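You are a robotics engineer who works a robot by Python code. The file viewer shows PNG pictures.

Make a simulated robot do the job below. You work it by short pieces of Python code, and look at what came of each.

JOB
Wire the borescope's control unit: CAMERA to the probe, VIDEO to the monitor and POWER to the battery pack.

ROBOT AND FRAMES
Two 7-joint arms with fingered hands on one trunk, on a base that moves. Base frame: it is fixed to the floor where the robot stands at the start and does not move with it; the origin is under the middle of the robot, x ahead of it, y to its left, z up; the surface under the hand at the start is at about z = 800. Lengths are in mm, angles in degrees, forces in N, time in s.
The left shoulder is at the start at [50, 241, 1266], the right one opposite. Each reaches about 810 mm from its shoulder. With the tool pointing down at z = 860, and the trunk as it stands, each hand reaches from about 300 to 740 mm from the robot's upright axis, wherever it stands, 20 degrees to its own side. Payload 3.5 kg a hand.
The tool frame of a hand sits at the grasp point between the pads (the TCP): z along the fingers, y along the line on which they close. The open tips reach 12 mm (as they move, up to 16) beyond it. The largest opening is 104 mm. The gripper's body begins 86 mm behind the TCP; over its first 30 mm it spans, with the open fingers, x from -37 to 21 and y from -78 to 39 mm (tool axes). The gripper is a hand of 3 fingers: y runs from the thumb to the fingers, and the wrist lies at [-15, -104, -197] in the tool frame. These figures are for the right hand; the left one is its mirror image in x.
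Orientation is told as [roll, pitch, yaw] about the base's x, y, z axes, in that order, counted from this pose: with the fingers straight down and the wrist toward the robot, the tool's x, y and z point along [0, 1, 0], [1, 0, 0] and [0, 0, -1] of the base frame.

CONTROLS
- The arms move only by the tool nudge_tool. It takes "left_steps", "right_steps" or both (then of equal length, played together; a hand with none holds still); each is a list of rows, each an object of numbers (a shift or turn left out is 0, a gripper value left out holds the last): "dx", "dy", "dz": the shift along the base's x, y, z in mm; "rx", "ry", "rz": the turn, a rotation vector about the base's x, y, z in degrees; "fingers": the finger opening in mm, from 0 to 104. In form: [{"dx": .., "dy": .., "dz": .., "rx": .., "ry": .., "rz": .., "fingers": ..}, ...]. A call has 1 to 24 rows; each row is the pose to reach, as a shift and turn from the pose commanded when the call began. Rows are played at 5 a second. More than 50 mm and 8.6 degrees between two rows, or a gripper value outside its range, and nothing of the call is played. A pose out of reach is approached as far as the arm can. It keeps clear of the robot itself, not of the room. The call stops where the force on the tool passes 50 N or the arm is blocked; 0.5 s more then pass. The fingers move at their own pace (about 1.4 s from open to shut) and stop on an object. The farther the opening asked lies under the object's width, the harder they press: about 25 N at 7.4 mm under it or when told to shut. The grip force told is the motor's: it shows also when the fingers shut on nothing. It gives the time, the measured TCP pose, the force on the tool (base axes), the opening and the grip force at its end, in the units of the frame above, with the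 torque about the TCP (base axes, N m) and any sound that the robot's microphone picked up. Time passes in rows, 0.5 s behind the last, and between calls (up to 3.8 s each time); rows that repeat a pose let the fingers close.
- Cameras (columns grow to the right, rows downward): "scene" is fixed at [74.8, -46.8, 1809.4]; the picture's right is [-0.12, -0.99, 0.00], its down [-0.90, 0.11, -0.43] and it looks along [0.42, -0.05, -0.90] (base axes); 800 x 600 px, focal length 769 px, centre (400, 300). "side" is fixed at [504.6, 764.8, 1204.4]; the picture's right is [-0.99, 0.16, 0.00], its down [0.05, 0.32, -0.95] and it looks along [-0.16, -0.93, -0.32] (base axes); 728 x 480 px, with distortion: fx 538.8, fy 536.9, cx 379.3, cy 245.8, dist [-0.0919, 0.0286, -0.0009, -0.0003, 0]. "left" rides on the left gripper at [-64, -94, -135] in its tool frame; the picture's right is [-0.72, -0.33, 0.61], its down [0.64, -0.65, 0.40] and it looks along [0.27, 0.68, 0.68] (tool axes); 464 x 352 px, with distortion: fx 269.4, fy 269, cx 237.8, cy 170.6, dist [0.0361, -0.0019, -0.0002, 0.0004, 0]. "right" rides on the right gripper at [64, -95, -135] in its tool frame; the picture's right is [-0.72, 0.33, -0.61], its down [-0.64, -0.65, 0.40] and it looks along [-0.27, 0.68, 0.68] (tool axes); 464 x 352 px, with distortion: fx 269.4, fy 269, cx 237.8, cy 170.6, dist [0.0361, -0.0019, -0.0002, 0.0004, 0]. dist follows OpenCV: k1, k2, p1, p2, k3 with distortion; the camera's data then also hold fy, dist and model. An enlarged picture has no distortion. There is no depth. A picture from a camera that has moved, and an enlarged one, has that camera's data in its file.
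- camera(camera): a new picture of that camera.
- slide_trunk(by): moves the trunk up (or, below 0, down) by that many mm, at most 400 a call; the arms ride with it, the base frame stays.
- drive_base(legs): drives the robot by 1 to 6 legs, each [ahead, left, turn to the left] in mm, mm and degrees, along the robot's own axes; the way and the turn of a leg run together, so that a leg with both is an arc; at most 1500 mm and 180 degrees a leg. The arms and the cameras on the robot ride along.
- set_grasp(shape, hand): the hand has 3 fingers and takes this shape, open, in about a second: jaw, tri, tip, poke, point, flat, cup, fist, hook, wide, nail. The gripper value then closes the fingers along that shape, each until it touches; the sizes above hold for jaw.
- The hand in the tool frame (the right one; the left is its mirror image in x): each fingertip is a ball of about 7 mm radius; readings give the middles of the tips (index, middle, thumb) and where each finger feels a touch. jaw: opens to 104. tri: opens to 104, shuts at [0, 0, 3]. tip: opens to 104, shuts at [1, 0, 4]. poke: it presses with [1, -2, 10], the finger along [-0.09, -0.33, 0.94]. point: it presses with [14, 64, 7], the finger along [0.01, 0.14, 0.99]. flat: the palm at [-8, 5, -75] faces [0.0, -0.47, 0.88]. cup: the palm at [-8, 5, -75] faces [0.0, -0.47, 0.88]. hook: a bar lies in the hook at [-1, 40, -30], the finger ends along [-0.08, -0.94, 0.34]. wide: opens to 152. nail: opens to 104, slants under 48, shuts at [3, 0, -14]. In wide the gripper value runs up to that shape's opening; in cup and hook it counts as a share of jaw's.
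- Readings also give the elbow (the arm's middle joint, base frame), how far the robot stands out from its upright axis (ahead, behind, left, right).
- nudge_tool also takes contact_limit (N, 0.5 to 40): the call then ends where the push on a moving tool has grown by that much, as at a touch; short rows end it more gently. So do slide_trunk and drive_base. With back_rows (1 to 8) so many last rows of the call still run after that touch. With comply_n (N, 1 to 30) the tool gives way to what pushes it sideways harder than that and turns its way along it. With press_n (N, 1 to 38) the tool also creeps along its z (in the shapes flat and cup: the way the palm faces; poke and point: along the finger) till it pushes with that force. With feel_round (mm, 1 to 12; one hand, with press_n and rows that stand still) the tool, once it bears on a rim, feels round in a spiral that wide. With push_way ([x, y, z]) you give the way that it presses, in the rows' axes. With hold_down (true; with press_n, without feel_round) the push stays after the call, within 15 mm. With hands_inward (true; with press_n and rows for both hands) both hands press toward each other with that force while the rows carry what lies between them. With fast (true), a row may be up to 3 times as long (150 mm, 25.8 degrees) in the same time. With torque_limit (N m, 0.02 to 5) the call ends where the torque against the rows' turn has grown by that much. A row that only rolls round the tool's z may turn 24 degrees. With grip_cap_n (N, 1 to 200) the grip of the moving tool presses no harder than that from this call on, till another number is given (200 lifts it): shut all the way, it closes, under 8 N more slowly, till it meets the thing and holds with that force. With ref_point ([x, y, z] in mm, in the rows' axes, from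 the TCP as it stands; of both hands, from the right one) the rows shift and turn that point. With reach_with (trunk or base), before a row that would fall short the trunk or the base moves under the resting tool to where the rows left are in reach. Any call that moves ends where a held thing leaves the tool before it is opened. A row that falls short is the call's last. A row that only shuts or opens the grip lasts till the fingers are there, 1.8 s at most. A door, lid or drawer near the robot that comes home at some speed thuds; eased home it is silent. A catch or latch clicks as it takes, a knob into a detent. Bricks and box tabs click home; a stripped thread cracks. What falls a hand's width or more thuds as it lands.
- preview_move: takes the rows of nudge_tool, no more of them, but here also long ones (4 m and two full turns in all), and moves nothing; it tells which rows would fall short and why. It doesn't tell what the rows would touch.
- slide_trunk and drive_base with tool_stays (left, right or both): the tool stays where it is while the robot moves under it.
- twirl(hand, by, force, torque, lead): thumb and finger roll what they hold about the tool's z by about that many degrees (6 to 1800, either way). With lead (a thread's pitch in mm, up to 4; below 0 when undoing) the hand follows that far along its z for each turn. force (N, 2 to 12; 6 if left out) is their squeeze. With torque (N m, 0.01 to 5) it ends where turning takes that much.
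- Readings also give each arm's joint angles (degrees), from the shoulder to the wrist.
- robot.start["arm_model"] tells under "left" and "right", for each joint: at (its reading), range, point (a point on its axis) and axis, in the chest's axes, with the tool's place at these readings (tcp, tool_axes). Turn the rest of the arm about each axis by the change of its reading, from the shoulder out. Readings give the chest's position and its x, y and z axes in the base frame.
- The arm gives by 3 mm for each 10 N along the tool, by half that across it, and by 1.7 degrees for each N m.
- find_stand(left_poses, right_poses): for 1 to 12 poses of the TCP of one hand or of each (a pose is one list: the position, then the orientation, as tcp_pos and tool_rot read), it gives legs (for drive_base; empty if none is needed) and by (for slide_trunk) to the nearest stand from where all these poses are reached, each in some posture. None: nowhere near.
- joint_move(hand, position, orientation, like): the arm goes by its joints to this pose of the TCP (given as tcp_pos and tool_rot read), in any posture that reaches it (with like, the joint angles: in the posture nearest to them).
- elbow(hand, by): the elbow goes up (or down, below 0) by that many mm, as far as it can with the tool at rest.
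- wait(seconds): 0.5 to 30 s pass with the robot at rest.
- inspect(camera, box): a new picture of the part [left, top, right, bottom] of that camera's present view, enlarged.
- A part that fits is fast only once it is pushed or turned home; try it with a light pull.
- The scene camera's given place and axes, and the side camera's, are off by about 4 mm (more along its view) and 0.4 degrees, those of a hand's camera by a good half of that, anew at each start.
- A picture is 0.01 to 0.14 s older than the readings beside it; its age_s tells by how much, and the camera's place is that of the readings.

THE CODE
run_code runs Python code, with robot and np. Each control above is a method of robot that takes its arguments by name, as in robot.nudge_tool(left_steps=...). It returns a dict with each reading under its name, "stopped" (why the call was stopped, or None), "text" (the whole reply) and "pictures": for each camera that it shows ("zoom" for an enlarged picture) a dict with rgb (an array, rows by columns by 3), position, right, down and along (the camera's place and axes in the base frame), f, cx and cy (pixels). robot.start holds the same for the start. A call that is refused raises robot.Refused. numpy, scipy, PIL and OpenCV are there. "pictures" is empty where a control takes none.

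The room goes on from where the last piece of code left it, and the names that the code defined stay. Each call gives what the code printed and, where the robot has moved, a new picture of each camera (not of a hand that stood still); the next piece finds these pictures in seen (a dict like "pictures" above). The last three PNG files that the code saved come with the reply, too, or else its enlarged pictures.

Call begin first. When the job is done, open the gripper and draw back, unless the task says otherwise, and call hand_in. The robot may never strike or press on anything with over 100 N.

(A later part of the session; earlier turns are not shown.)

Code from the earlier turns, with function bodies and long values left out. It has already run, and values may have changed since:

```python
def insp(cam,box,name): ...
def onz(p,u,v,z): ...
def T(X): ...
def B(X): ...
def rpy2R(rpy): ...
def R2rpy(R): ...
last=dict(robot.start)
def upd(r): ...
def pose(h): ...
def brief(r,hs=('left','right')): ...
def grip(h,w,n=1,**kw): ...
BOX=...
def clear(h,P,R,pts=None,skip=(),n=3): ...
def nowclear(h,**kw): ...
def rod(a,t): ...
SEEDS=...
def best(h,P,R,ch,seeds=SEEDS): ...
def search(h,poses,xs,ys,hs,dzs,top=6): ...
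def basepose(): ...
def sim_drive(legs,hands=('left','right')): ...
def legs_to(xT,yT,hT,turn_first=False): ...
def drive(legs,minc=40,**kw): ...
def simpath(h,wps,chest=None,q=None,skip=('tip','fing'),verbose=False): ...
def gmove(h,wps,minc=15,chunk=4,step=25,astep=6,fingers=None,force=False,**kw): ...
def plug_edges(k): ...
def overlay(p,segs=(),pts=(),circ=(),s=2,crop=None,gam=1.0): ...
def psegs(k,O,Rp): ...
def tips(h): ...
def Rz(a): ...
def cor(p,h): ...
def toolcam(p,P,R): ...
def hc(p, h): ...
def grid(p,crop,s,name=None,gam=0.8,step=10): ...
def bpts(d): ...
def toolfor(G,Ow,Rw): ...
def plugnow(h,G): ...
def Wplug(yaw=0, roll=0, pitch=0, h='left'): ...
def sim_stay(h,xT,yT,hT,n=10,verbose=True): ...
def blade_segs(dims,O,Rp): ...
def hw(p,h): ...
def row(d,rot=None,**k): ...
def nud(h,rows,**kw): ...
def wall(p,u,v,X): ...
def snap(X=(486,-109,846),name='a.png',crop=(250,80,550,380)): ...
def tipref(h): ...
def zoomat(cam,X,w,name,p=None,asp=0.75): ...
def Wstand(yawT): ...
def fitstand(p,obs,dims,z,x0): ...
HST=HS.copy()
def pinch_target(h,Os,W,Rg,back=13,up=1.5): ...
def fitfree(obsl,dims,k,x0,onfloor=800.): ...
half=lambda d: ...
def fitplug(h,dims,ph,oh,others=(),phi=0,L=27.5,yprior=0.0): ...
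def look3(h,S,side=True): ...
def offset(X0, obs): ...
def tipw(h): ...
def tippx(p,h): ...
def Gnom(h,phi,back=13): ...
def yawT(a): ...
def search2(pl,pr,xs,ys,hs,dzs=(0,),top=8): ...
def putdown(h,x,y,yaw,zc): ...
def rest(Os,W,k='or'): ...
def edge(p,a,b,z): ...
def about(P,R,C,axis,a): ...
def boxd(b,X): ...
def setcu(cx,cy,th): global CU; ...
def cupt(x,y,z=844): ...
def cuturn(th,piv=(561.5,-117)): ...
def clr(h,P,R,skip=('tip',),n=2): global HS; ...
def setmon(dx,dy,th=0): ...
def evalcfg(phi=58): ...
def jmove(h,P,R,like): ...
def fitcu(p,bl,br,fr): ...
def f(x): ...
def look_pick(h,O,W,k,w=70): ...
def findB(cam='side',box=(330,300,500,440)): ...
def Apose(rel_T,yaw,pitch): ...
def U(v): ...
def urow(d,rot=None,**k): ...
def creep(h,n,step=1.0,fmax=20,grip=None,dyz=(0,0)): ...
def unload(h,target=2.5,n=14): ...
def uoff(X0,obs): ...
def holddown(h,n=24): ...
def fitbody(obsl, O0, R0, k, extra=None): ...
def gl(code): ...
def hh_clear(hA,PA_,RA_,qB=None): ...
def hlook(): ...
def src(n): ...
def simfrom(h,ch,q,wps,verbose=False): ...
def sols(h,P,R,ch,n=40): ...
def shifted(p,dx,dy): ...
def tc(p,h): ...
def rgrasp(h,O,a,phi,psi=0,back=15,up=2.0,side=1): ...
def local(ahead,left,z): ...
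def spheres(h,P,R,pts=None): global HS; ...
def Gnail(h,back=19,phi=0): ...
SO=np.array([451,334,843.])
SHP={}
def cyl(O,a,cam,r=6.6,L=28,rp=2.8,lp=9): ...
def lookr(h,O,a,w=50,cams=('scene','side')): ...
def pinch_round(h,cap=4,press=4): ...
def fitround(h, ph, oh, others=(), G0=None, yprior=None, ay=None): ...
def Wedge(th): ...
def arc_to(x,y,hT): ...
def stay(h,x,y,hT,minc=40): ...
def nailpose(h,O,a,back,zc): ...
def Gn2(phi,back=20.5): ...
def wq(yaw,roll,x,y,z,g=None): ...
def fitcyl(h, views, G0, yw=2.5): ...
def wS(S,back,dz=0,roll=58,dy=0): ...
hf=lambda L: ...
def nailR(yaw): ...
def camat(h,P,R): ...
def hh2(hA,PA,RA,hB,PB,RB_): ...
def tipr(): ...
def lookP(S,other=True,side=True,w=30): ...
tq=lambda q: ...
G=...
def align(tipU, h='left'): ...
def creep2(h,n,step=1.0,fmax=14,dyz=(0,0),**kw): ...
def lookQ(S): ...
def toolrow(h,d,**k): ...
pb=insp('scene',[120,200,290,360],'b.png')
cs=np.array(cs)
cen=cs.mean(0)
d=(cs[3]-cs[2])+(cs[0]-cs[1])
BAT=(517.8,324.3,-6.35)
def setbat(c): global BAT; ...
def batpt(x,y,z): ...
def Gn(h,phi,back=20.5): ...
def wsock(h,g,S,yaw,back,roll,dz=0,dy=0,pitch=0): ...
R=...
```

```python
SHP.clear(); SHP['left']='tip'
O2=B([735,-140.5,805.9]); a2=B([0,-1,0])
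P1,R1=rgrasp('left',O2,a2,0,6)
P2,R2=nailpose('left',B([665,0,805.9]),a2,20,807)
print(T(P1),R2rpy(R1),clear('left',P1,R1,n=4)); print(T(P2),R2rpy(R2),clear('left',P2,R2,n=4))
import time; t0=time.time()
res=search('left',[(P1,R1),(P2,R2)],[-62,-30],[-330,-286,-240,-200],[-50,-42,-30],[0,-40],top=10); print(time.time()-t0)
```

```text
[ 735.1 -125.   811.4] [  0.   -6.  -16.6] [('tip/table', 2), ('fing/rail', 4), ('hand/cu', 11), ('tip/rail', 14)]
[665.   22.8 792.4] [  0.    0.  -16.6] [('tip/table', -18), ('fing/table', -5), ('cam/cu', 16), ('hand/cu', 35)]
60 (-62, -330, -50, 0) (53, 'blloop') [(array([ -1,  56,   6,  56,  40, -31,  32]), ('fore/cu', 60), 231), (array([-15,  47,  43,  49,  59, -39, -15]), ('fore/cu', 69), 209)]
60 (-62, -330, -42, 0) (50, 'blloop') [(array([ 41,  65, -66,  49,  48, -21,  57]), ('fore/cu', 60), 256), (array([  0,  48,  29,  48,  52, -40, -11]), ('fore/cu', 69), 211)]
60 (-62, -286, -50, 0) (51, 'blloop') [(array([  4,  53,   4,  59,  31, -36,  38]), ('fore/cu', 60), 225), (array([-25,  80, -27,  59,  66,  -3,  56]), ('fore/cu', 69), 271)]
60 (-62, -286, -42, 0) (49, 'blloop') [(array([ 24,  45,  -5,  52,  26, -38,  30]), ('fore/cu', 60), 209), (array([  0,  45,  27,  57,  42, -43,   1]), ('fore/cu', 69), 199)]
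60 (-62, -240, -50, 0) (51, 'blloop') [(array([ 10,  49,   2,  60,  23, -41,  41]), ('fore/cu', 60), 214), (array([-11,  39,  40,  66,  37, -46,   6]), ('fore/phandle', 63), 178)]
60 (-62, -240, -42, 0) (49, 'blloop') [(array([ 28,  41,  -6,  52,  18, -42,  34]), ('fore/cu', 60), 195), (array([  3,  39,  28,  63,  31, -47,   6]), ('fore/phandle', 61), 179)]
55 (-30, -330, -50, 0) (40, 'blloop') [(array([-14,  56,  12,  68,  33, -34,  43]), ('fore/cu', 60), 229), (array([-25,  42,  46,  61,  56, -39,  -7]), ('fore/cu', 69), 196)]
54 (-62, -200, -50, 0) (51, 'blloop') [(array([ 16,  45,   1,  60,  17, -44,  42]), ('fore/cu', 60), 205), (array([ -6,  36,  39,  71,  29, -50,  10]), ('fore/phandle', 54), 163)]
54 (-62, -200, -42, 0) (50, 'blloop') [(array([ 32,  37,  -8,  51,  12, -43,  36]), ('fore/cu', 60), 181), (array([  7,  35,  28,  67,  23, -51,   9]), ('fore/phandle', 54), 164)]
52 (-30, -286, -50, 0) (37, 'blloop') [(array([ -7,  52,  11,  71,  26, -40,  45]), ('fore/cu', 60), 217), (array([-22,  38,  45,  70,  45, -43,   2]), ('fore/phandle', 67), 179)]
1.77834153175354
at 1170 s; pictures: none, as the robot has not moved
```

```python
SHP.clear()
p,hd=basepose(); print(T(p),hd+16.6)
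def bodypt(x,y,z):
    p,hd=basepose(); return p+Rz(hd)@np.array([x,y,z],float)
def bodyR(yaw,pitch=0):
    p,hd=basepose(); return rpy2R([0,pitch,yaw+hd])
print('right park',simpath('right',[(bodypt(400,-330,1120),bodyR(35))],verbose=False), T(bodypt(400,-330,1120)))
print('left',simpath('left',[(B([500,-110,1030]),yawT(45)),(B([520,-130,1050]),yawT(0))],verbose=True))
```

```text
[ -55.1 -354.5    0. ] 18.400000000000002
right park (('hand/screen', 166), ('tip/screen', 119), np.float64(0.0), array([ 77,  88, -59, 124,  96, -64,   1])) [ 428.6 -541.4 1120. ]
[ 456.1 -102.3  977.9] [ 73  20 -67  76  59 -92 120] 0 ('hand/screen', 112) ('fing/cu', 85) [ 154.8   50.4 1160.3]
[ 460.1 -103.   982.7] [ 75  18 -68  75  58 -92 117] 0 ('hand/screen', 111) ('fing/cu', 89) [ 160.9   45.2 1167.2]
[ 464.  -103.7  987.4] [ 76  17 -70  74  57 -93 114] 0 ('hand/screen', 110) ('fing/cu', 93) [ 166.5   40.  1173.9]
[ 468.  -104.4  992.1] [ 78  16 -71  74  55 -93 111] 0 ('hand/screen', 110) ('fing/cu', 98) [ 171.6   34.9 1180.4]
[ 472.  -105.1  996.9] [ 79  15 -73  73  54 -93 108] 0 ('hand/screen', 109) ('fing/cu', 104) [ 176.2   29.8 1186.6]
[ 476.  -105.8 1001.6] [ 81  14 -75  72  53 -93 105] 0 ('hand/screen', 109) ('fing/cu', 109) [ 180.3   24.8 1192.5]
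[ 480.  -106.5 1006.3] [ 82  13 -76  72  51 -93 102] 0 ('hand/screen', 109) ('fing/cu', 115) [ 184.    20.1 1198.2]
[ 484.  -107.2 1011.1] [ 83  12 -78  72  50 -93  99] 0 ('hand/screen', 109) ('fing/cu', 122) [ 187.3   15.6 1203.5]
[ 488.  -107.9 1015.8] [ 84  11 -80  71  49 -93  97] 0 ('hand/screen', 110) ('fing/cu', 128) [ 190.1   11.4 1208.6]
[ 492.  -108.6 1020.5] [ 86  10 -81  71  47 -92  94] 0 ('hand/screen', 110) ('fing/cu', 134) [ 192.6    7.6 1213.4]
[ 496.  -109.3 1025.3] [ 87   9 -83  71  46 -92  91] 0 ('hand/screen', 110) ('fing/screen', 140) [ 194.8    4.1 1218. ]
[ 500. -110. 1030.] [ 88   9 -84  72  45 -91  88] 0 ('flange/screen', 110) ('fing/screen', 141) [ 196.6    1.  1222.3]
[ 502.2 -112.2 1032.2] [ 88  10 -84  73  45 -88  85] 0 ('flange/screen', 112) ('fing/screen', 141) [ 194.1    7.5 1223.4]
[ 504.4 -114.4 1034.4] [ 88  11 -84  74  46 -86  80] 0 ('flange/screen', 114) ('fing/screen', 142) [ 191.9   13.1 1224.4]
[ 506.7 -116.7 1036.7] [ 88  12 -84  75  47 -83  76] 0 ('flange/screen', 117) ('fing/screen', 143) [ 189.6   18.3 1225.4]
[ 508.9 -118.9 1038.9] [ 88  13 -84  76  48 -80  71] 0 ('flange/screen', 121) ('fing/screen', 144) [ 187.5   23.  1226.3]
[ 511.1 -121.1 1041.1] [ 88  14 -84  76  49 -77  66] 0 ('cam/screen', 123) ('fing/screen', 145) [ 185.5   27.2 1227. ]
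[ 513.3 -123.3 1043.3] [ 88  15 -83  76  51 -74  61] 0 ('cam/screen', 121) ('fing/screen', 147) [ 183.8   30.7 1227.7]
[ 515.6 -125.6 1045.6] [ 88  15 -83  75  53 -71  55] 0 ('cam/screen', 119) ('fing/screen', 149) [ 182.4   33.5 1228.3]
[ 517.8 -127.8 1047.8] [ 89  16 -82  75  55 -69  49] 0 ('cam/screen', 118) ('fing/screen', 151) [ 181.3   35.5 1228.9]
[ 520. -130. 1050.] [ 89  16 -82  74  58 -66  43] 0 ('cam/screen', 118) ('fing/screen', 153) [ 180.8   36.6 1229.3]
left (('hand/screen', 109), ('fing/cu', 85), np.float64(0.5), array([ 89,  16, -82,  74,  58, -66,  43]))
at 1170 s; pictures: none, as the robot has not moved
```

```python
r=gmove('right',[(bodypt(400,-330,1120),bodyR(35))],minc=40)
r=gmove('left',[(B([500,-110,1030]),yawT(45)),(B([520,-130,1050]),yawT(0))],minc=40)
ch,q=sim_stay('left',-62,-286,-42)
L=arc_to(-62,-286,-42); print(L,sim_drive(L,hands=('right',)))
SHP['left']='tip'
q=simfrom('left',ch,q,[(P1+B([-20,0,150]),R1),(P1+B([0,0,30]),R1),(P1,R1)],verbose=True)
SHP.clear()
```

```text
sim (('hand/screen', 166), ('tip/screen', 119), np.float64(0.0), array([ 77,  88, -59, 124,  96, -64,   1]))
t=1171 stopped=None
 right T=[ 428.9 -542.4 1118.8] rpy=[-0.1 -0.1 36.8] F(T)=[0.3 0.2 0.1] M=[np.float64(0.01), np.float64(0.01), np.float64(-0.01)] w=0.2 g=20.0 q=[ 76  88 -58 124  96 -64   1]
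 clear [('tip/screen', 119), ('fing/screen', 119), ('hand/screen', 166)] elbow [ 193.4 -841.9 1259.9]
sim (('hand/screen', 109), ('fing/cu', 85), np.float64(0.5), array([ 89,  16, -82,  74,  58, -66,  43]))
t=1178 stopped=None
 left T=[ 521.2 -129.7 1050.7] rpy=[  0.5  -0.2 -16.7] F(T)=[ 0.  -0.1 -0.2] M=[np.float64(0.0), np.float64(0.02), np.float64(-0.01)] w=21.7 g=0.1 q=[ 89  16 -83  74  58 -66  44]
 clear [('cam/screen', 118), ('hand/screen', 141), ('flange/screen', 143)] elbow [ 181.2   35.6 1234.1]
[ 89  25 -83  82  56 -68  49] 0 [('cam/screen', 118)] [ 197.5   58.3 1232.4] (50.58661528442815, 'blloop')
[ 88  34 -83  90  55 -70  54] 0 [('cam/screen', 118)] [ 214.    77.1 1232.4] (50.02921846487931, 'blloop')
[ 88  43 -82  98  54 -73  58] 0 [('cam/screen', 118)] [ 229.9   92.5 1233.2] (50.09518667422631, 'blloop')
[ 87  52 -82 105  53 -74  62] 0 [('cam/screen', 118)] [ 244.6  104.8 1234.9] (47.28103037735174, 'blloop')
[ 86  61 -81 111  53 -75  65] 0 [('cam/screen', 118)] [ 257.6  114.4 1238. ] (45.04004251740781, 'blloop')
[ 85  70 -81 117  53 -76  68] 0 [('elbow/rod', 115)] [ 268.3  121.6 1242.6] (43.505007871908745, 'blloop')
[ 84  80 -81 122  53 -76  70] 0 [('elbow/rod', 107)] [ 276.3  126.4 1249.3] (42.64103088879847, 'blloop')
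[ 84  89 -81 126  53 -75  72] 0 [('elbow/rod', 102)] [ 280.9  128.8 1258. ] (42.42683502327351, 'blloop')
[ 83  99 -82 130  53 -73  74] 0 [('elbow/rod', 102)] [ 281.8  128.7 1268.4] (42.85971724968317, 'blloop')
[ 82 110 -83 134  54 -71  74] 0 [('elbow/rod', 106)] [ 278.8  125.7 1279.6] (43.957227574585986, 'blloop')
[[-21.745303075279196, 68.80706785233856, -60.4]] {'right': ('fing/screen', 130), 'torso': ('blloop', 44)}
[ 542.7 -129.2 1040.8] [ 82 107 -85 129  52 -68  74] 0 ('elbow/rod', 97) ('tip/cu', 141) [ 289.4  120.  1277. ]
[ 564.3 -128.6 1030.9] [ 81 105 -86 125  50 -65  73] 0 ('elbow/rod', 87) ('tip/cu', 131) [ 300.1  113.6 1273.9]
[ 585.8 -128.1 1020.9] [ 81 102 -87 120  49 -62  73] 0 ('elbow/rod', 79) ('tip/cu', 121) [ 311.   106.4 1270.5]
[ 607.4 -127.6 1011. ] [ 80 100 -88 114  48 -59  72] 0 ('elbow/rod', 71) ('tip/cu', 111) [ 321.9   98.5 1266.8]
[ 628.9 -127.1 1001.1] [ 79  97 -89 109  48 -56  71] 0 ('elbow/rod', 64) ('tip/cu', 101) [ 332.8   89.7 1262.6]
[ 650.5 -126.6  991.2] [ 79  94 -90 103  47 -53  70] 0 ('elbow/rod', 60) ('tip/cu', 92) [ 343.7   79.9 1258.1]
[ 672.  -126.   981.3] [ 78  91 -91  97  47 -50  69] 0 ('elbow/rod', 58) ('tip/cu', 85) [ 354.6   69.1 1253. ]
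[ 693.6 -125.5  971.4] [ 78  88 -91  91  48 -47  68] 0 ('elbow/rod', 59) ('fing/wall', 81) [ 365.4   56.9 1247.4]
[ 715.1 -125.   961.4] [ 77  84 -92  84  49 -43  66] 0 ('elbow/rod', 63) ('fing/wall', 60) [ 376.1   43.3 1241.1]
[ 719.1 -125.   937.4] [ 75  82 -94  81  47 -40  68] 0 ('elbow/rod', 67) ('fing/wall', 56) [ 382.1   34.3 1234. ]
[ 723.1 -125.   913.4] [ 72  79 -95  77  46 -36  71] 0 ('hand/wall', 73) ('fing/wall', 52) [ 388.    24.1 1225.5]
[ 727.1 -125.   889.4] [ 70  76 -96  72  44 -33  74] 0 ('hand/wall', 69) ('fing/wall', 48) [ 393.7   12.5 1215.2]
[ 731.1 -125.   865.4] [ 67  73 -97  67  43 -29  76] 0 ('hand/cu', 61) ('tip/rail', 30) [ 398.8   -0.6 1203.1]
[ 735.1 -125.   841.4] [ 65  69 -98  61  43 -26  77] 0 ('hand/cu', 39) ('fing/rail', 14) [ 402.8  -15.6 1188.9]
[ 735.1 -125.   826.4] [ 63  67 -98  58  42 -24  79] 0 ('hand/cu', 25) ('fing/rail', 5) [ 403.9  -23.7 1179.7]
[ 735.1 -125.   811.4] [ 61  64 -98  54  42 -21  80] 0 ('hand/cu', 11) ('tip/table', 2) [ 404.5  -32.6 1169.6]
('hand/cu', 11) ('tip/table', 2) 0.0 [ 61  64 -98  54  42 -21  80]
at 1178 s; pictures: scene, right, left, side
```

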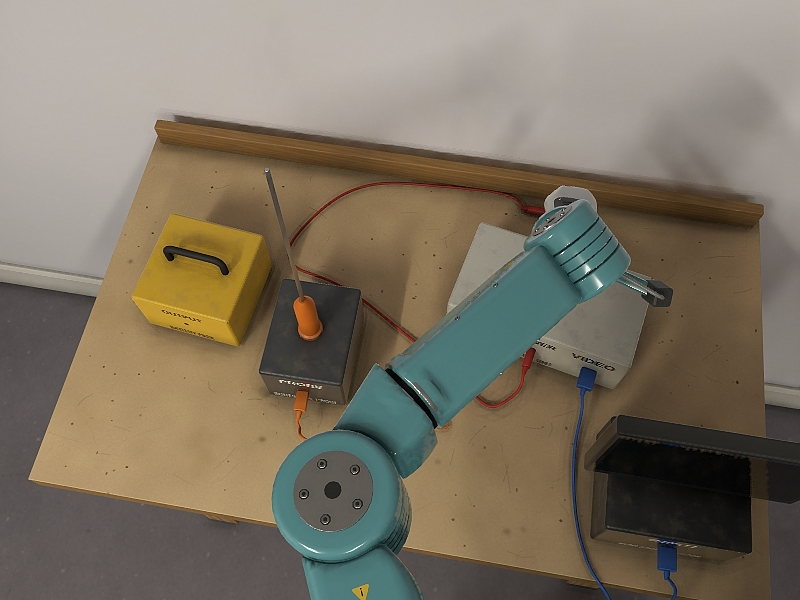

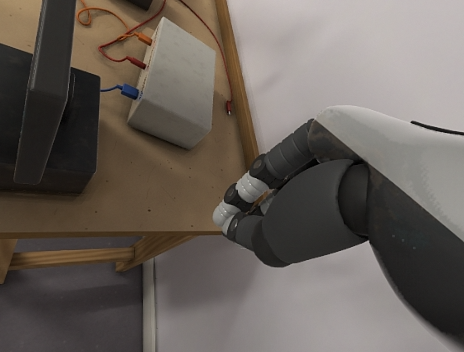

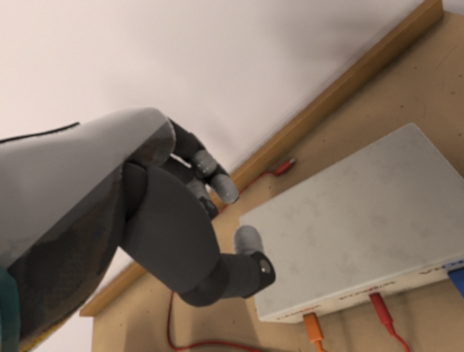

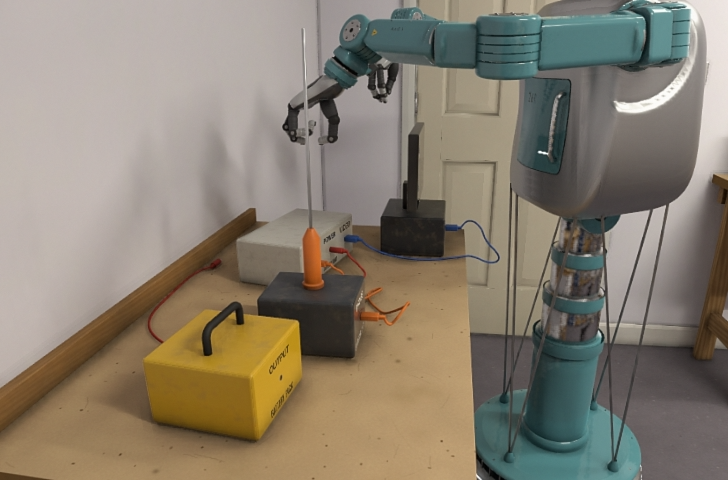

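```python
r=upd(robot.elbow(hand='left',by=-80)); brief(r,('left',)); print(nowclear('left'),T(r['left_elbow']))
ch,q=sim_stay('left',-62,-295,-42)
```

```text
t=1179 stopped=None
 left T=[ 519.8 -131.7 1050.6] rpy=[  0.3  -0.2 -16.8] F(T)=[-0.6 -0.5  0.5] M=[np.float64(0.0), np.float64(0.01), np.float64(-0.04)] w=21.7 g=0.0 q=[ 72  10 -54  74  38 -80  30]
[('cam/screen', 117), ('hand/screen', 141), ('fore/screen', 142)] [ 177.8    7.  1159.7]
[ 70  18 -52  83  37 -84  34] 0 [('cam/screen', 117)] [ 194.    23.8 1148.4] (49.98923510879169, 'blloop')
[ 66  26 -49  91  37 -87  38] 0 [('cam/screen', 117)] [ 209.3   40.6 1141.2] (49.42920898454042, 'blloop')
[ 63  34 -46  98  38 -89  42] 0 [('cam/screen', 117)] [ 224.2   55.7 1136.9] (49.49540069849954, 'blloop')
[ 59  42 -42 105  39 -91  45] 0 [('cam/screen', 117)] [ 238.2   69.6 1136.5] (46.66867799722577, 'blloop')
[ 54  51 -38 111  41 -92  49] 0 [('cam/screen', 117)] [ 250.8   83.4 1141.5] (44.41741624416011, 'blloop')
[ 47  60 -33 117  44 -90  54] 0 [('cam/screen', 117)] [ 261.5   98.1 1155.1] (42.87528639913769, 'blloop')
[ 38  72 -27 122  48 -86  61] 0 [('elbow/rod', 115)] [ 269.8  114.1 1185.9] (42.0074472863533, 'blloop')
[ 25  92 -23 127  54 -73  72] 0 [('elbow/rod', 108)] [ 275.9  125.2 1265.6] (41.79264981874323, 'blloop')
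[ 22 113 -34 131  56 -55  87] 0 [('cam/screen', 117)] [ 280.7   98.3 1365.6] (42.228221912674755, 'blloop')
[ 29 123 -49 134  53 -47  93] 0 [('cam/screen', 117)] [ 281.4   73.9 1402.7] (43.33175488568497, 'blloop')
at 1179 s; pictures: scene, side
```

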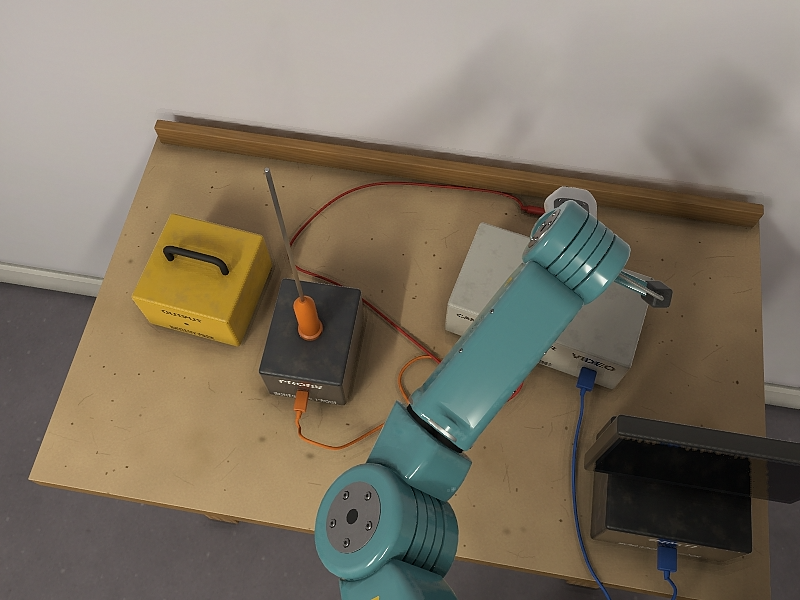

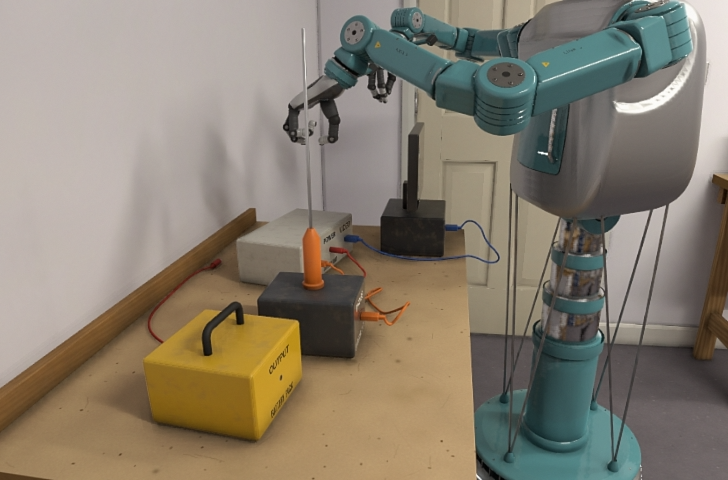

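```python
r=stay('left',-60,-325,-6)
print(T(last['left_elbow']))
r=gmove('left',[(B([640,-130,970]),yawT(0))],minc=40)
ch,q=sim_stay('left',-62,-295,-42,n=6)
```

```text
[[-1.6813643821659259, 30.103014474694387, -24.400000000000002]] {'right': ('fing/screen', 123), 'torso': ('blloop', 48)}
base [ -64.6 -323.2    0. ] -6.0 None
t=1183 stopped=None
 left T=[ 521.4 -134.9 1051.2] rpy=[  0.1  -0.6 -17. ] F(T)=[-0.5 -0.1  0.2] M=[np.float64(-0.02), np.float64(-0.03), np.float64(0.0)] w=21.7 g=0.0 q=[ 58  41 -41 105  38 -92  45]
[('cam/screen', 118), ('hand/screen', 141), ('flange/screen', 142)] [('fing/screen', 224), ('tip/screen', 234), ('hand/screen', 262)] None
[ 244.2   68.2 1133.1]
sim (('cam/screen', 121), ('fing/cu', 87), np.float64(0.0), array([ 65,  26, -45,  62,  34, -68,  30]))
t=1185 stopped=None
 left T=[ 640.2 -128.3  968.8] rpy=[  0.    0.3 -16.5] F(T)=[ 0.1  0.3 -0.4] M=[np.float64(-0.03), np.float64(0.01), np.float64(0.0)] w=21.7 g=0.1 q=[ 64  26 -44  61  34 -68  29]
 clear [('fing/cu', 87), ('tip/cu', 88), ('fore/screen', 123)] elbow [ 279.2   -6.7 1136.5]
[ 60  34 -42  69  34 -70  32] 0 [('fore/screen', 130)] [ 287.8    8.7 1127.3] (47.67999518902727, 'blloop')
[ 54  44 -38  78  36 -72  37] 0 [('elbow/rod', 128)] [ 298.    26.9 1124.7] (45.457534617381555, 'blloop')
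[ 46  54 -34  85  38 -72  42] 0 [('elbow/rod', 110)] [ 307.8   43.9 1130.9] (43.96134600985508, 'blloop')
[ 37  64 -29  92  42 -70  48] 0 [('elbow/rod', 92)] [ 317.6   60.2 1150.1] (43.151803390386945, 'blloop')
[ 22  78 -24  97  47 -63  57] 0 [('elbow/rod', 75)] [ 330.1   73.3 1194.5] (43.00376322980905, 'blloop')
[  5 100 -27 101  54 -44  76] 0 [('elbow/rod', 74)] [ 355.9   55.3 1297.7] (43.510335561683306, 'blloop')
at 1185 s; pictures: scene, right, left, side
```

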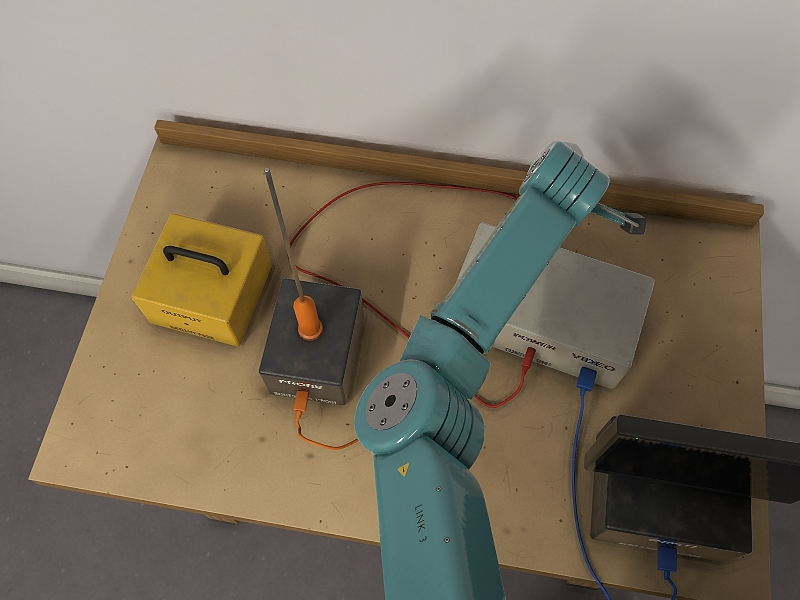

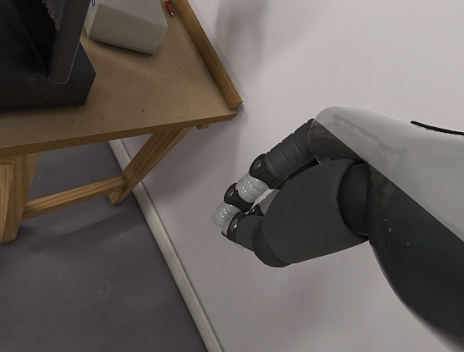

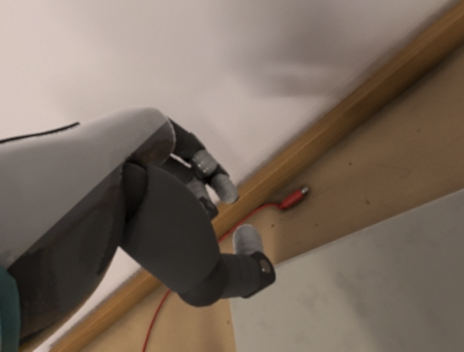

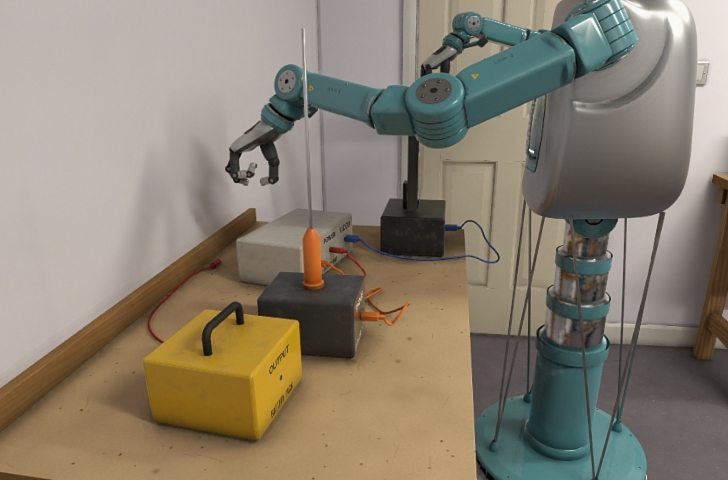

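```python
r=stay('left',-62,-310,-22)
print(T(last['left_elbow']))
r=gmove('left',[(B([700,-128,945]),yawT(0))],minc=40)
ch,q=sim_stay('left',-62,-290,-40,n=4)
SHP['left']='tip'
q=simfrom('left',ch,q,[(P1+B([0,0,60]),R1),(P1,R1)],verbose=True)
SHP.clear()
```

```text
[[-0.6869510788943232, 13.618691900530303, -16.0]] {'right': ('fing/screen', 232), 'torso': ('blloop', 42)}
base [ -57.3 -309.7    0. ] -22.199999999999996 None
t=1188 stopped=None
 left T=[ 640.3 -128.8  968.8] rpy=[ -0.1  -0.2 -16.5] F(T)=[-0.3 -0.1 -0.2] M=[np.float64(-0.01), np.float64(0.0), np.float64(-0.02)] w=21.7 g=0.1 q=[ 47  52 -35  86  38 -72  42]
[('fing/cu', 87), ('tip/cu', 88), ('elbow/rod', 109)] [('fing/screen', 316), ('tip/screen', 330), ('hand/screen', 349)] None
[ 308.5   45.5 1127.4]
sim (('hand/wall', 86), ('fing/wall', 66), np.float64(0.0), array([ 56,  43, -38,  62,  37, -63,  30]))
t=1189 stopped=None
 left T=[ 701.5 -126.   946. ] rpy=[ -0.1   0.  -16.6] F(T)=[-0.5 -0.3 -0.3] M=[np.float64(-0.01), np.float64(-0.04), np.float64(0.03)] w=21.7 g=0.0 q=[ 57  42 -37  61  37 -63  30]
 clear [('fing/wall', 64), ('fing/cu', 72), ('tip/cu', 82)] elbow [ 336.7   -8.5 1127.4]
[ 51  49 -35  67  38 -64  33] 0 [('hand/wall', 85)] [ 342.6    5.5 1130.5] (40.37557888810592, 'blloop')
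[ 45  56 -32  72  41 -63  37] 0 [('hand/wall', 85)] [ 348.3   17.8 1136. ] (40.71418637320129, 'blloop')
[ 37  64 -28  77  44 -62  41] 0 [('hand/wall', 84)] [ 354.4   29.1 1148.8] (41.408827797779566, 'blloop')
[ 27  72 -25  80  48 -58  47] 0 [('elbow/rod', 75)] [ 361.9   38.5 1172.5] (42.47513920448718, 'blloop')
[ 709.9 -125.7  927.4] [ 27  70 -26  77  45 -54  47] 0 ('hand/wall', 79) ('fing/wall', 60) [ 362.2   31.7 1160.5]
[ 718.3 -125.5  908.8] [ 27  67 -26  74  42 -51  46] 0 ('hand/wall', 73) ('fing/wall', 54) [ 362.5   23.6 1148.4]
[ 726.7 -125.2  890.1] [ 28  64 -27  70  39 -47  46] 0 ('hand/wall', 67) ('fing/wall', 47) [ 362.9   14.1 1136.2]
[ 735.1 -125.   871.4] [ 29  61 -28  65  36 -43  46] 0 ('hand/wall', 61) ('tip/rail', 32) [ 363.5    2.9 1124.4]
[ 735.1 -125.   851.4] [ 29  59 -28  61  35 -41  45] 0 ('hand/cu', 49) ('tip/rail', 18) [ 362.9   -5.6 1115. ]
[ 735.1 -125.   831.4] [ 30  56 -29  57  34 -38  44] 0 ('hand/cu', 30) ('fing/rail', 7) [ 362.5  -15.6 1105.9]
[ 735.1 -125.   811.4] [ 31  53 -30  52  34 -35  43] 0 ('hand/cu', 11) ('tip/table', 2) [ 362.6  -27.5 1097.2]
('hand/cu', 11) ('tip/table', 2) 0.0 [ 31  53 -30  52  34 -35  43]
at 1189 s; pictures: scene, right, left, side
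```

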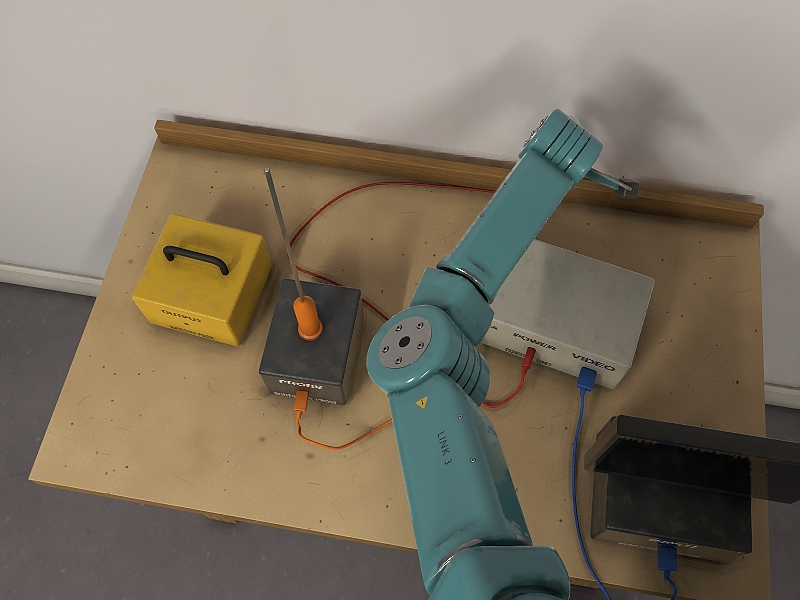

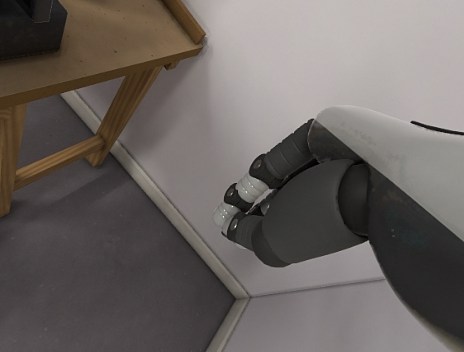

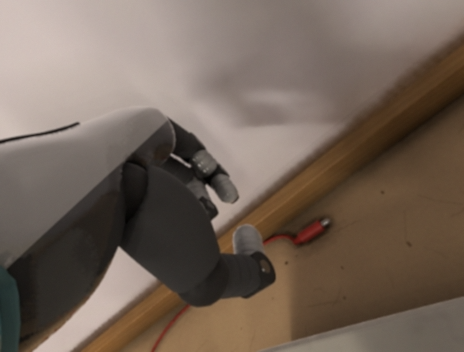

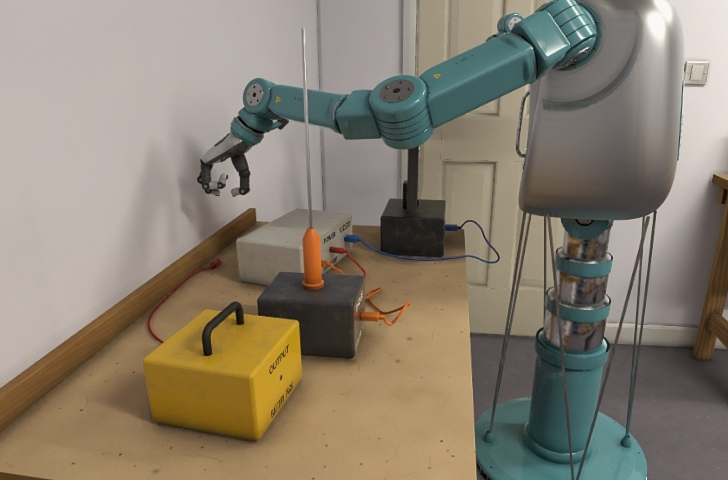

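```python
r=stay('left',-62,-290,-40)
print(T(last['left_elbow']))
r=gmove('left',[(B([680,-126,960]),yawT(0))],minc=40)
r=upd(robot.set_grasp(shape='tip',hand='left')); r=grip('left',22,3,grip_cap_n=8); print(r['left_fingertips'],r['left_width'])
r=gmove('left',[(B([715,-125,930]),R1),(P1+B([-4,0,65]),R1)],minc=30)
pa,pb,pc=lookr('left',O2,a2,cams=('side',))
pl=zoomat('left',O2-10*a2,60,'a.png'); ql=hw(pl,'left'); overlay(ql,cyl(O2,a2,ql),gam=0.8).save('a.png')
```

```text
[[-14.233629389467616, 14.491493544549972, -17.800000000000004]] {'right': ('fing/screen', 324), 'torso': ('blloop', 40)}
base [ -62.4 -292.2    0. ] -39.699999999999996 None
t=1192 stopped=None
 left T=[ 700.5 -121.9  948.9] rpy=[ -0.2   0.  -16.6] F(T)=[-0.4 -0.4  0.3] M=[np.float64(-0.02), np.float64(0.03), np.float64(0.02)] w=21.7 g=0.1 q=[ 26  74 -25  81  49 -56  47]
[('fing/wall', 65), ('fing/cu', 74), ('elbow/rod', 74)] [('fing/screen', 422), ('tip/screen', 438), ('hand/screen', 451)] None
[ 362.3   39.5 1177.4]
sim (('elbow/rod', 67), ('fing/cu', 78), np.float64(0.0), array([ 21,  79, -24,  88,  50, -57,  54]))
t=1192 stopped=None
 left T=[ 680.9 -126.5  958.7] rpy=[ -0.1  -0.1 -16.6] F(T)=[-0.3 -0.4 -0.6] M=[np.float64(-0.01), np.float64(0.02), np.float64(-0.01)] w=21.7 g=0.0 q=[ 21  79 -24  88  50 -57  54]
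 clear [('elbow/rod', 66), ('upper/rod', 76), ('fing/cu', 79)] elbow [ 352.4   55.1 1197.5]
[[-1.3, 16.9, 3.8], [8.3, -3.9, -46.6], [0.1, -19.2, 2.7]] 24.5
sim (('hand/wall', 65), ('tip/rail', 39), np.float64(0.0), array([ 28,  63, -28,  67,  37, -44,  48]))
t=1197 stopped=None
 left T=[ 732.1 -125.4  874.9] rpy=[  0.1  -6.  -16.8] F(T)=[-0.1 -0.  -0.3] M=[np.float64(-0.03), np.float64(0.01), np.float64(-0.03)] w=24.8 g=0.0 q=[ 28  62 -28  67  37 -44  47]
 clear [('tip/rail', 39), ('fing/wall', 43), ('fing/rail', 48)] elbow [ 363.8    6.3 1129.8]
at 1197 s; pictures: scene, right, left, side, b.png, c.png, a.png
```

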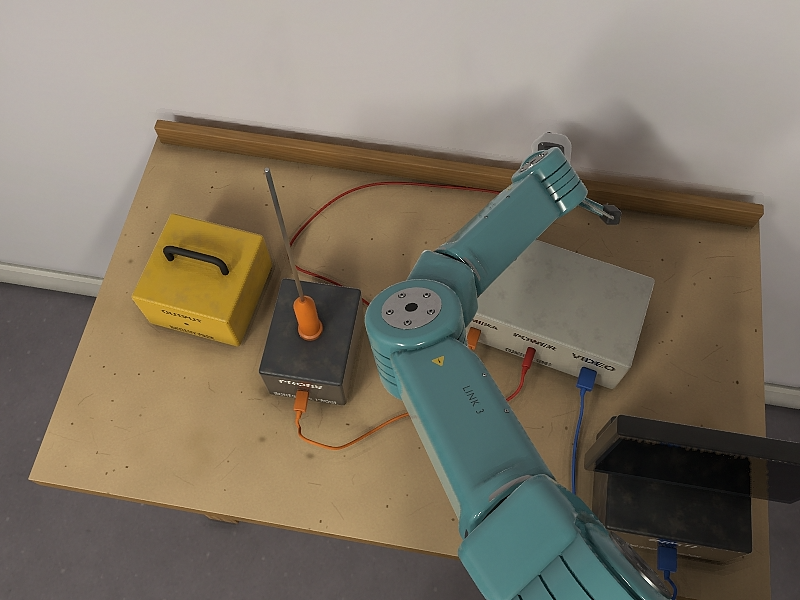

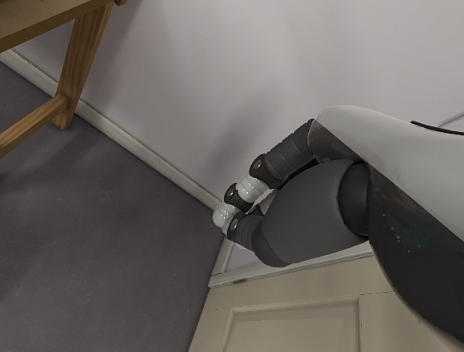

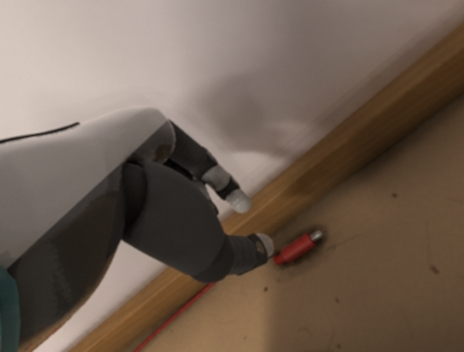

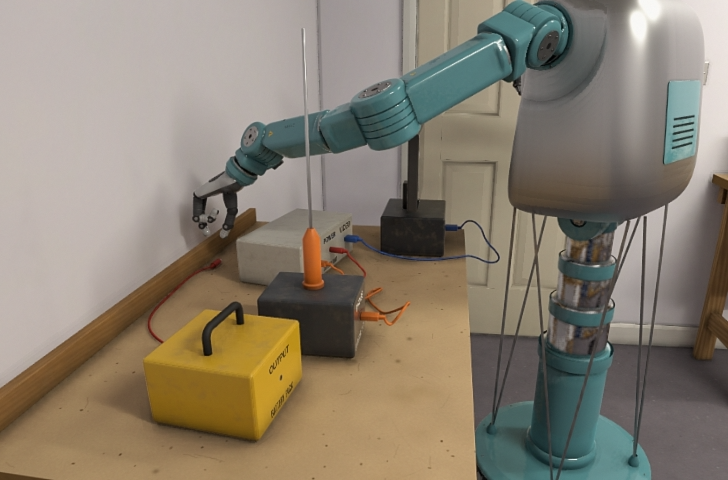

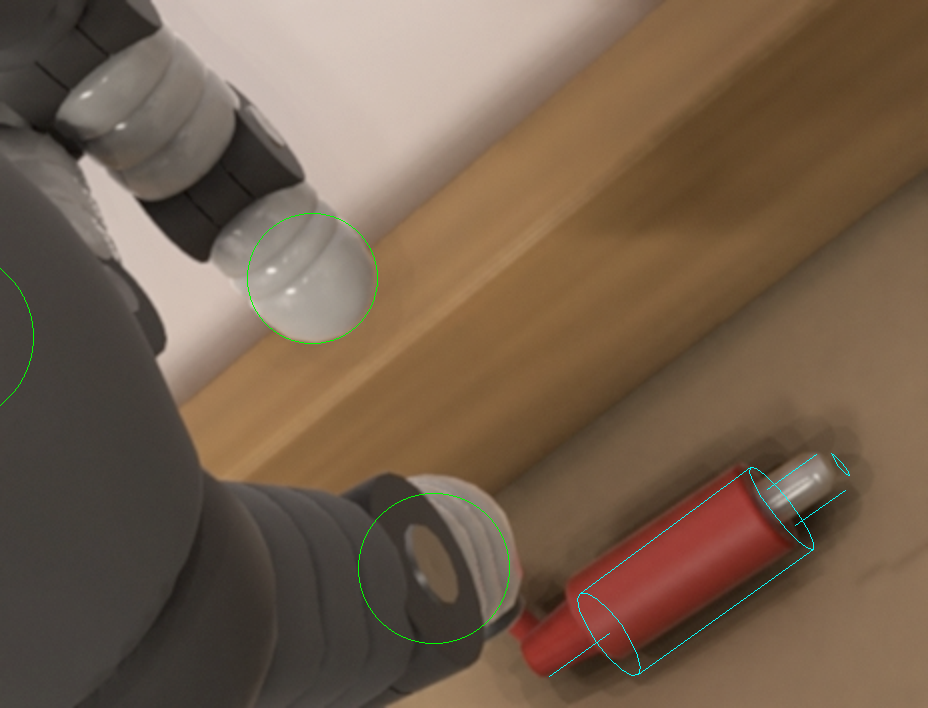

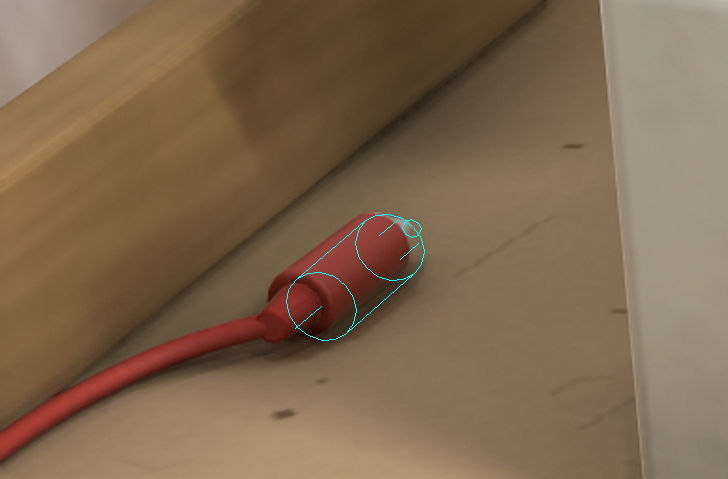

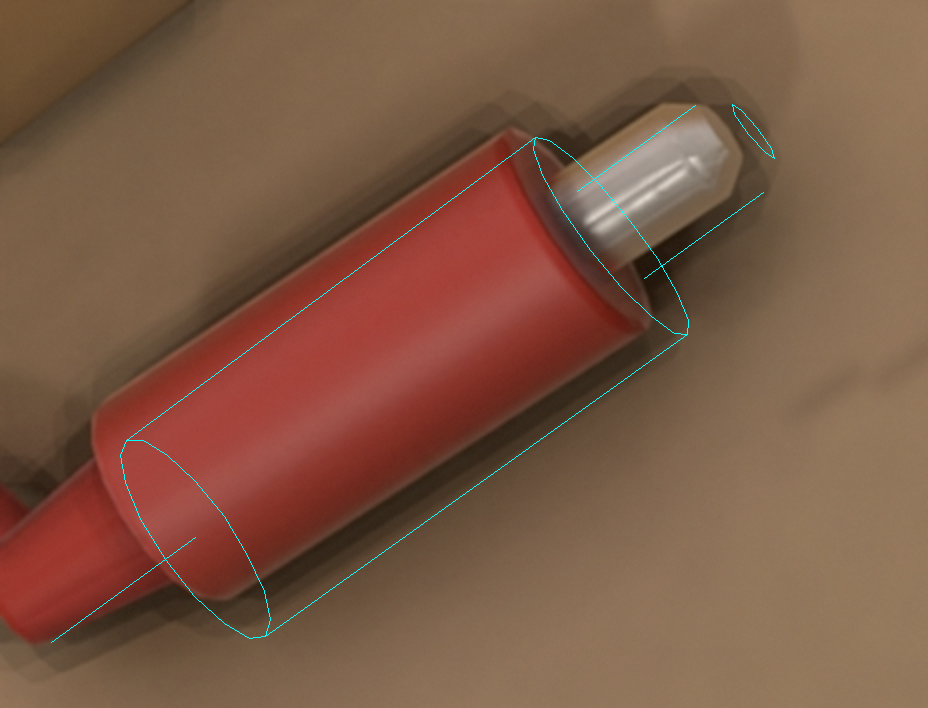

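```python
f=onz(ql,580/2,225/2,805.9); b_=onz(ql,157/2,505/2,805.9); print(T(f),T(b_),np.linalg.norm(f-b_))
O2=f.copy(); a2=(f-b_)/np.linalg.norm(f-b_); print(T(a2*100))
qb=hw(pb,'left'); print('rail foot',T(onz(qb,927/2,172/2,800)),T(onz(qb,500/2,490/2,800)))
print(HST)
for psi in (4,6,8,10,12):
  for off in (0,-2,-4):
    P1,R1=rgrasp('left',O2+B([off,0,0]),a2,0,psi,back=15); print(psi,off,T(P1),clear('left',P1,R1,n=5))
```

```text
[ 736.5 -139.4  805.9] [ 737.8 -111.8  805.9] 27.6073921945323
[ -4.9 -99.9   0. ]
rail foot [ 764.9 -179.   800. ] [ 766.4 -104.9  800. ]
[[   1.     8.5    4.3    7. ]
 [  -8.4   -2.4  -59.     7. ]
 [   0.    -9.5    2.5    7. ]
 [   3.    18.   -10.     8.5]
 [ -10.    -2.   -40.     8.5]
 [   7.    29.   -33.     9. ]
 [ -13.    22.   -32.     9. ]
 [  10.    31.   -57.     9. ]
 [ -16.    32.   -57.     9. ]
 [  13.    31.   -82.    11. ]
 [ -18.    31.   -82.    11. ]
 [   0.   -17.6  -18.7    9. ]
 [   0.   -31.   -48.    11. ]
 [   0.   -30.   -75.    15. ]
 [   0.     0.   -95.    24. ]
 [  -5.   -35.  -110.    30. ]
 [ -15.   -55.  -131.    42. ]
 [  64.   -95.  -135.    22. ]
 [  40.   -85.  -140.    14. ]
 [  70.  -108.  -148.    18. ]]
4 0 [ 737.5 -123.9  811.4] [('tip/table', 2), ('fing/rail', 2), ('tip/rail', 12), ('fing/table', 15), ('hand/cu', 17)]
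4 -2 [ 735.5 -123.9  811.4] [('tip/table', 2), ('fing/rail', 3), ('tip/rail', 14), ('fing/table', 15), ('hand/cu', 16)]
4 -4 [ 733.5 -123.9  811.4] [('tip/table', 2), ('fing/rail', 4), ('hand/cu', 15), ('fing/table', 15), ('tip/rail', 16)]
6 0 [ 737.4 -123.9  811.4] [('tip/table', 2), ('fing/rail', 2), ('tip/rail', 12), ('hand/cu', 12), ('fing/table', 16)]
6 -2 [ 735.4 -123.9  811.4] [('tip/table', 2), ('fing/rail', 4), ('hand/cu', 11), ('tip/rail', 14), ('fing/table', 16)]
6 -4 [ 733.4 -123.9  811.4] [('tip/table', 2), ('fing/rail', 5), ('hand/cu', 10), ('fing/table', 16), ('tip/rail', 16)]
8 0 [ 737.2 -123.9  811.4] [('tip/table', 2), ('fing/rail', 3), ('hand/cu', 8), ('tip/rail', 12), ('fing/table', 16)]
8 -2 [ 735.2 -123.9  811.4] [('tip/table', 2), ('fing/rail', 5), ('hand/cu', 7), ('tip/rail', 14), ('fing/table', 16)]
8 -4 [ 733.2 -123.9  811.4] [('tip/table', 2), ('hand/cu', 6), ('fing/rail', 6), ('tip/rail', 16), ('fing/table', 16)]
10 0 [ 737.1 -123.9  811.4] [('tip/table', 1), ('fing/rail', 4), ('hand/cu', 4), ('tip/rail', 12), ('flange/cu', 16)]
10 -2 [ 735.1 -123.9  811.4] [('tip/table', 1), ('hand/cu', 3), ('fing/rail', 6), ('tip/rail', 14), ('flange/cu', 16)]
10 -4 [ 733.1 -123.9  811.4] [('tip/table', 1), ('hand/cu', 2), ('fing/rail', 8), ('flange/cu', 16), ('tip/rail', 16)]
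12 0 [ 737.  -123.9  811.4] [('hand/cu', 0), ('tip/table', 1), ('fing/rail', 4), ('tip/rail', 12), ('flange/cu', 12)]
12 -2 [ 735.  -123.9  811.4] [('hand/cu', -1), ('tip/table', 1), ('fing/rail', 6), ('flange/cu', 12), ('cam/cu', 13)]
12 -4 [ 733.  -123.9  811.4] [('hand/cu', -1), ('tip/table', 1), ('fing/rail', 8), ('flange/cu', 12), ('cam/cu', 13)]
at 1197 s; pictures: none, as the robot has not moved
```

```python
P1,R1=rgrasp('left',O2+B([-2.5,0,0]),a2,0,6,back=15)
r=gmove('left',[(P1+B([0,0,50]),R1)],minc=20)
r=grip('left',20,3); print(r['left_fingertips'])
r=gmove('left',[(P1+B([0,0,16]),R1)],minc=8,step=6,contact_limit=2,chunk=8)
print([T(c) for c,_ in tips('left')])
pa,pb,pc=lookr('left',O2,a2,cams=('side',),w=70)
```

```text
sim (('hand/cu', 58), ('tip/rail', 24), np.float64(0.0), array([ 29,  61, -29,  63,  40, -39,  41]))
t=1198 stopped=None
 left T=[ 733.7 -124.3  861.2] rpy=[  0.2  -5.9 -19.2] F(T)=[ 0.2 -0.9  0.1] M=[np.float64(-0.01), np.float64(0.01), np.float64(-0.01)] w=24.8 g=0.0 q=[ 28  61 -29  63  39 -40  42]
 clear [('tip/rail', 26), ('fing/rail', 34), ('fing/wall', 40)] elbow [ 366.7    2.9 1123.5]
[[0.2, 16.9, 3.7], [8.3, -3.9, -46.6], [0.0, -16.7, 3.4]]
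sim (('hand/cu', 26), ('fing/rail', 6), np.float64(0.0), array([ 30,  57, -30,  55,  38, -35,  39]))
!! err 4.265033414349637 t: 1201.3
left_tcp_pos: [669.5, -329.3, 831.6]
left_tool_rot: [-0.1, -6.1, -19.5]
left_wrist_force: [-1.6, -0.3, 0.5]
left_moment: [-0.03, -0.01, 0.01]
left_width: 18.9
left_gripper_force: 0.1
left_shape: tip
left_fingertips: [[0.5, 15.4, 2.8], [8.3, -3.9, -46.6], [0.0, -16.7, 3.4]]
left_joint angles: [29.3, 57.3, -29.5, 56.8, 38.4, -35.5, 39.4]
left_elbow: [343.1, -117.0, 1108.3]
right_tcp_pos: [-196.3, -779.7, 1120.3]
right_tool_rot: [0.1, 0.0, -21.4]
right_wrist_force: [-0.3, 0.8, 0.1]
right_moment: [-0.01, -0.03, -0.03]
right_width: 0.2
right_gripper_force: 19.9
right_shape: jaw
right_fingertips: [[7.4, 1.9, 2.5], [-11.9, -0.7, 2.4], [-1.0, -0.1, -0.3]]
right_joint angles: [76.0, 88.3, -58.2, 124.1, 96.1, -63.9, 1.1]
right_elbow: [-543.8, -633.6, 1262.0]
left joints allow a turn about the tool's z of: [10.0, -70.0]
trunk travel left (down, up): [-354.0, 400.0]
robot x, y, heading: [-143.3, -262.2, -56.3]
stands out: [541.0, 240.0, 681.0, 606.0]
chest position: [-125.4, -288.7, 1261.6]
chest axes: [[0.5493, -0.831, -0.0881], [0.8342, 0.5514, 0.0001], [0.0485, -0.0736, 0.9961]]
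stopped in row 6 (left hand): the force on the tool changed by as much as was asked; the commanded pose now lies on the row's line, as far along as the tool got
[array([ 751.3, -124.6,  830.5]), array([ 727.3, -115.5,  877.5]), array([ 719.5, -123.5,  826.4])]
at 1201 s; pictures: scene, left, side, b.png, c.png
```

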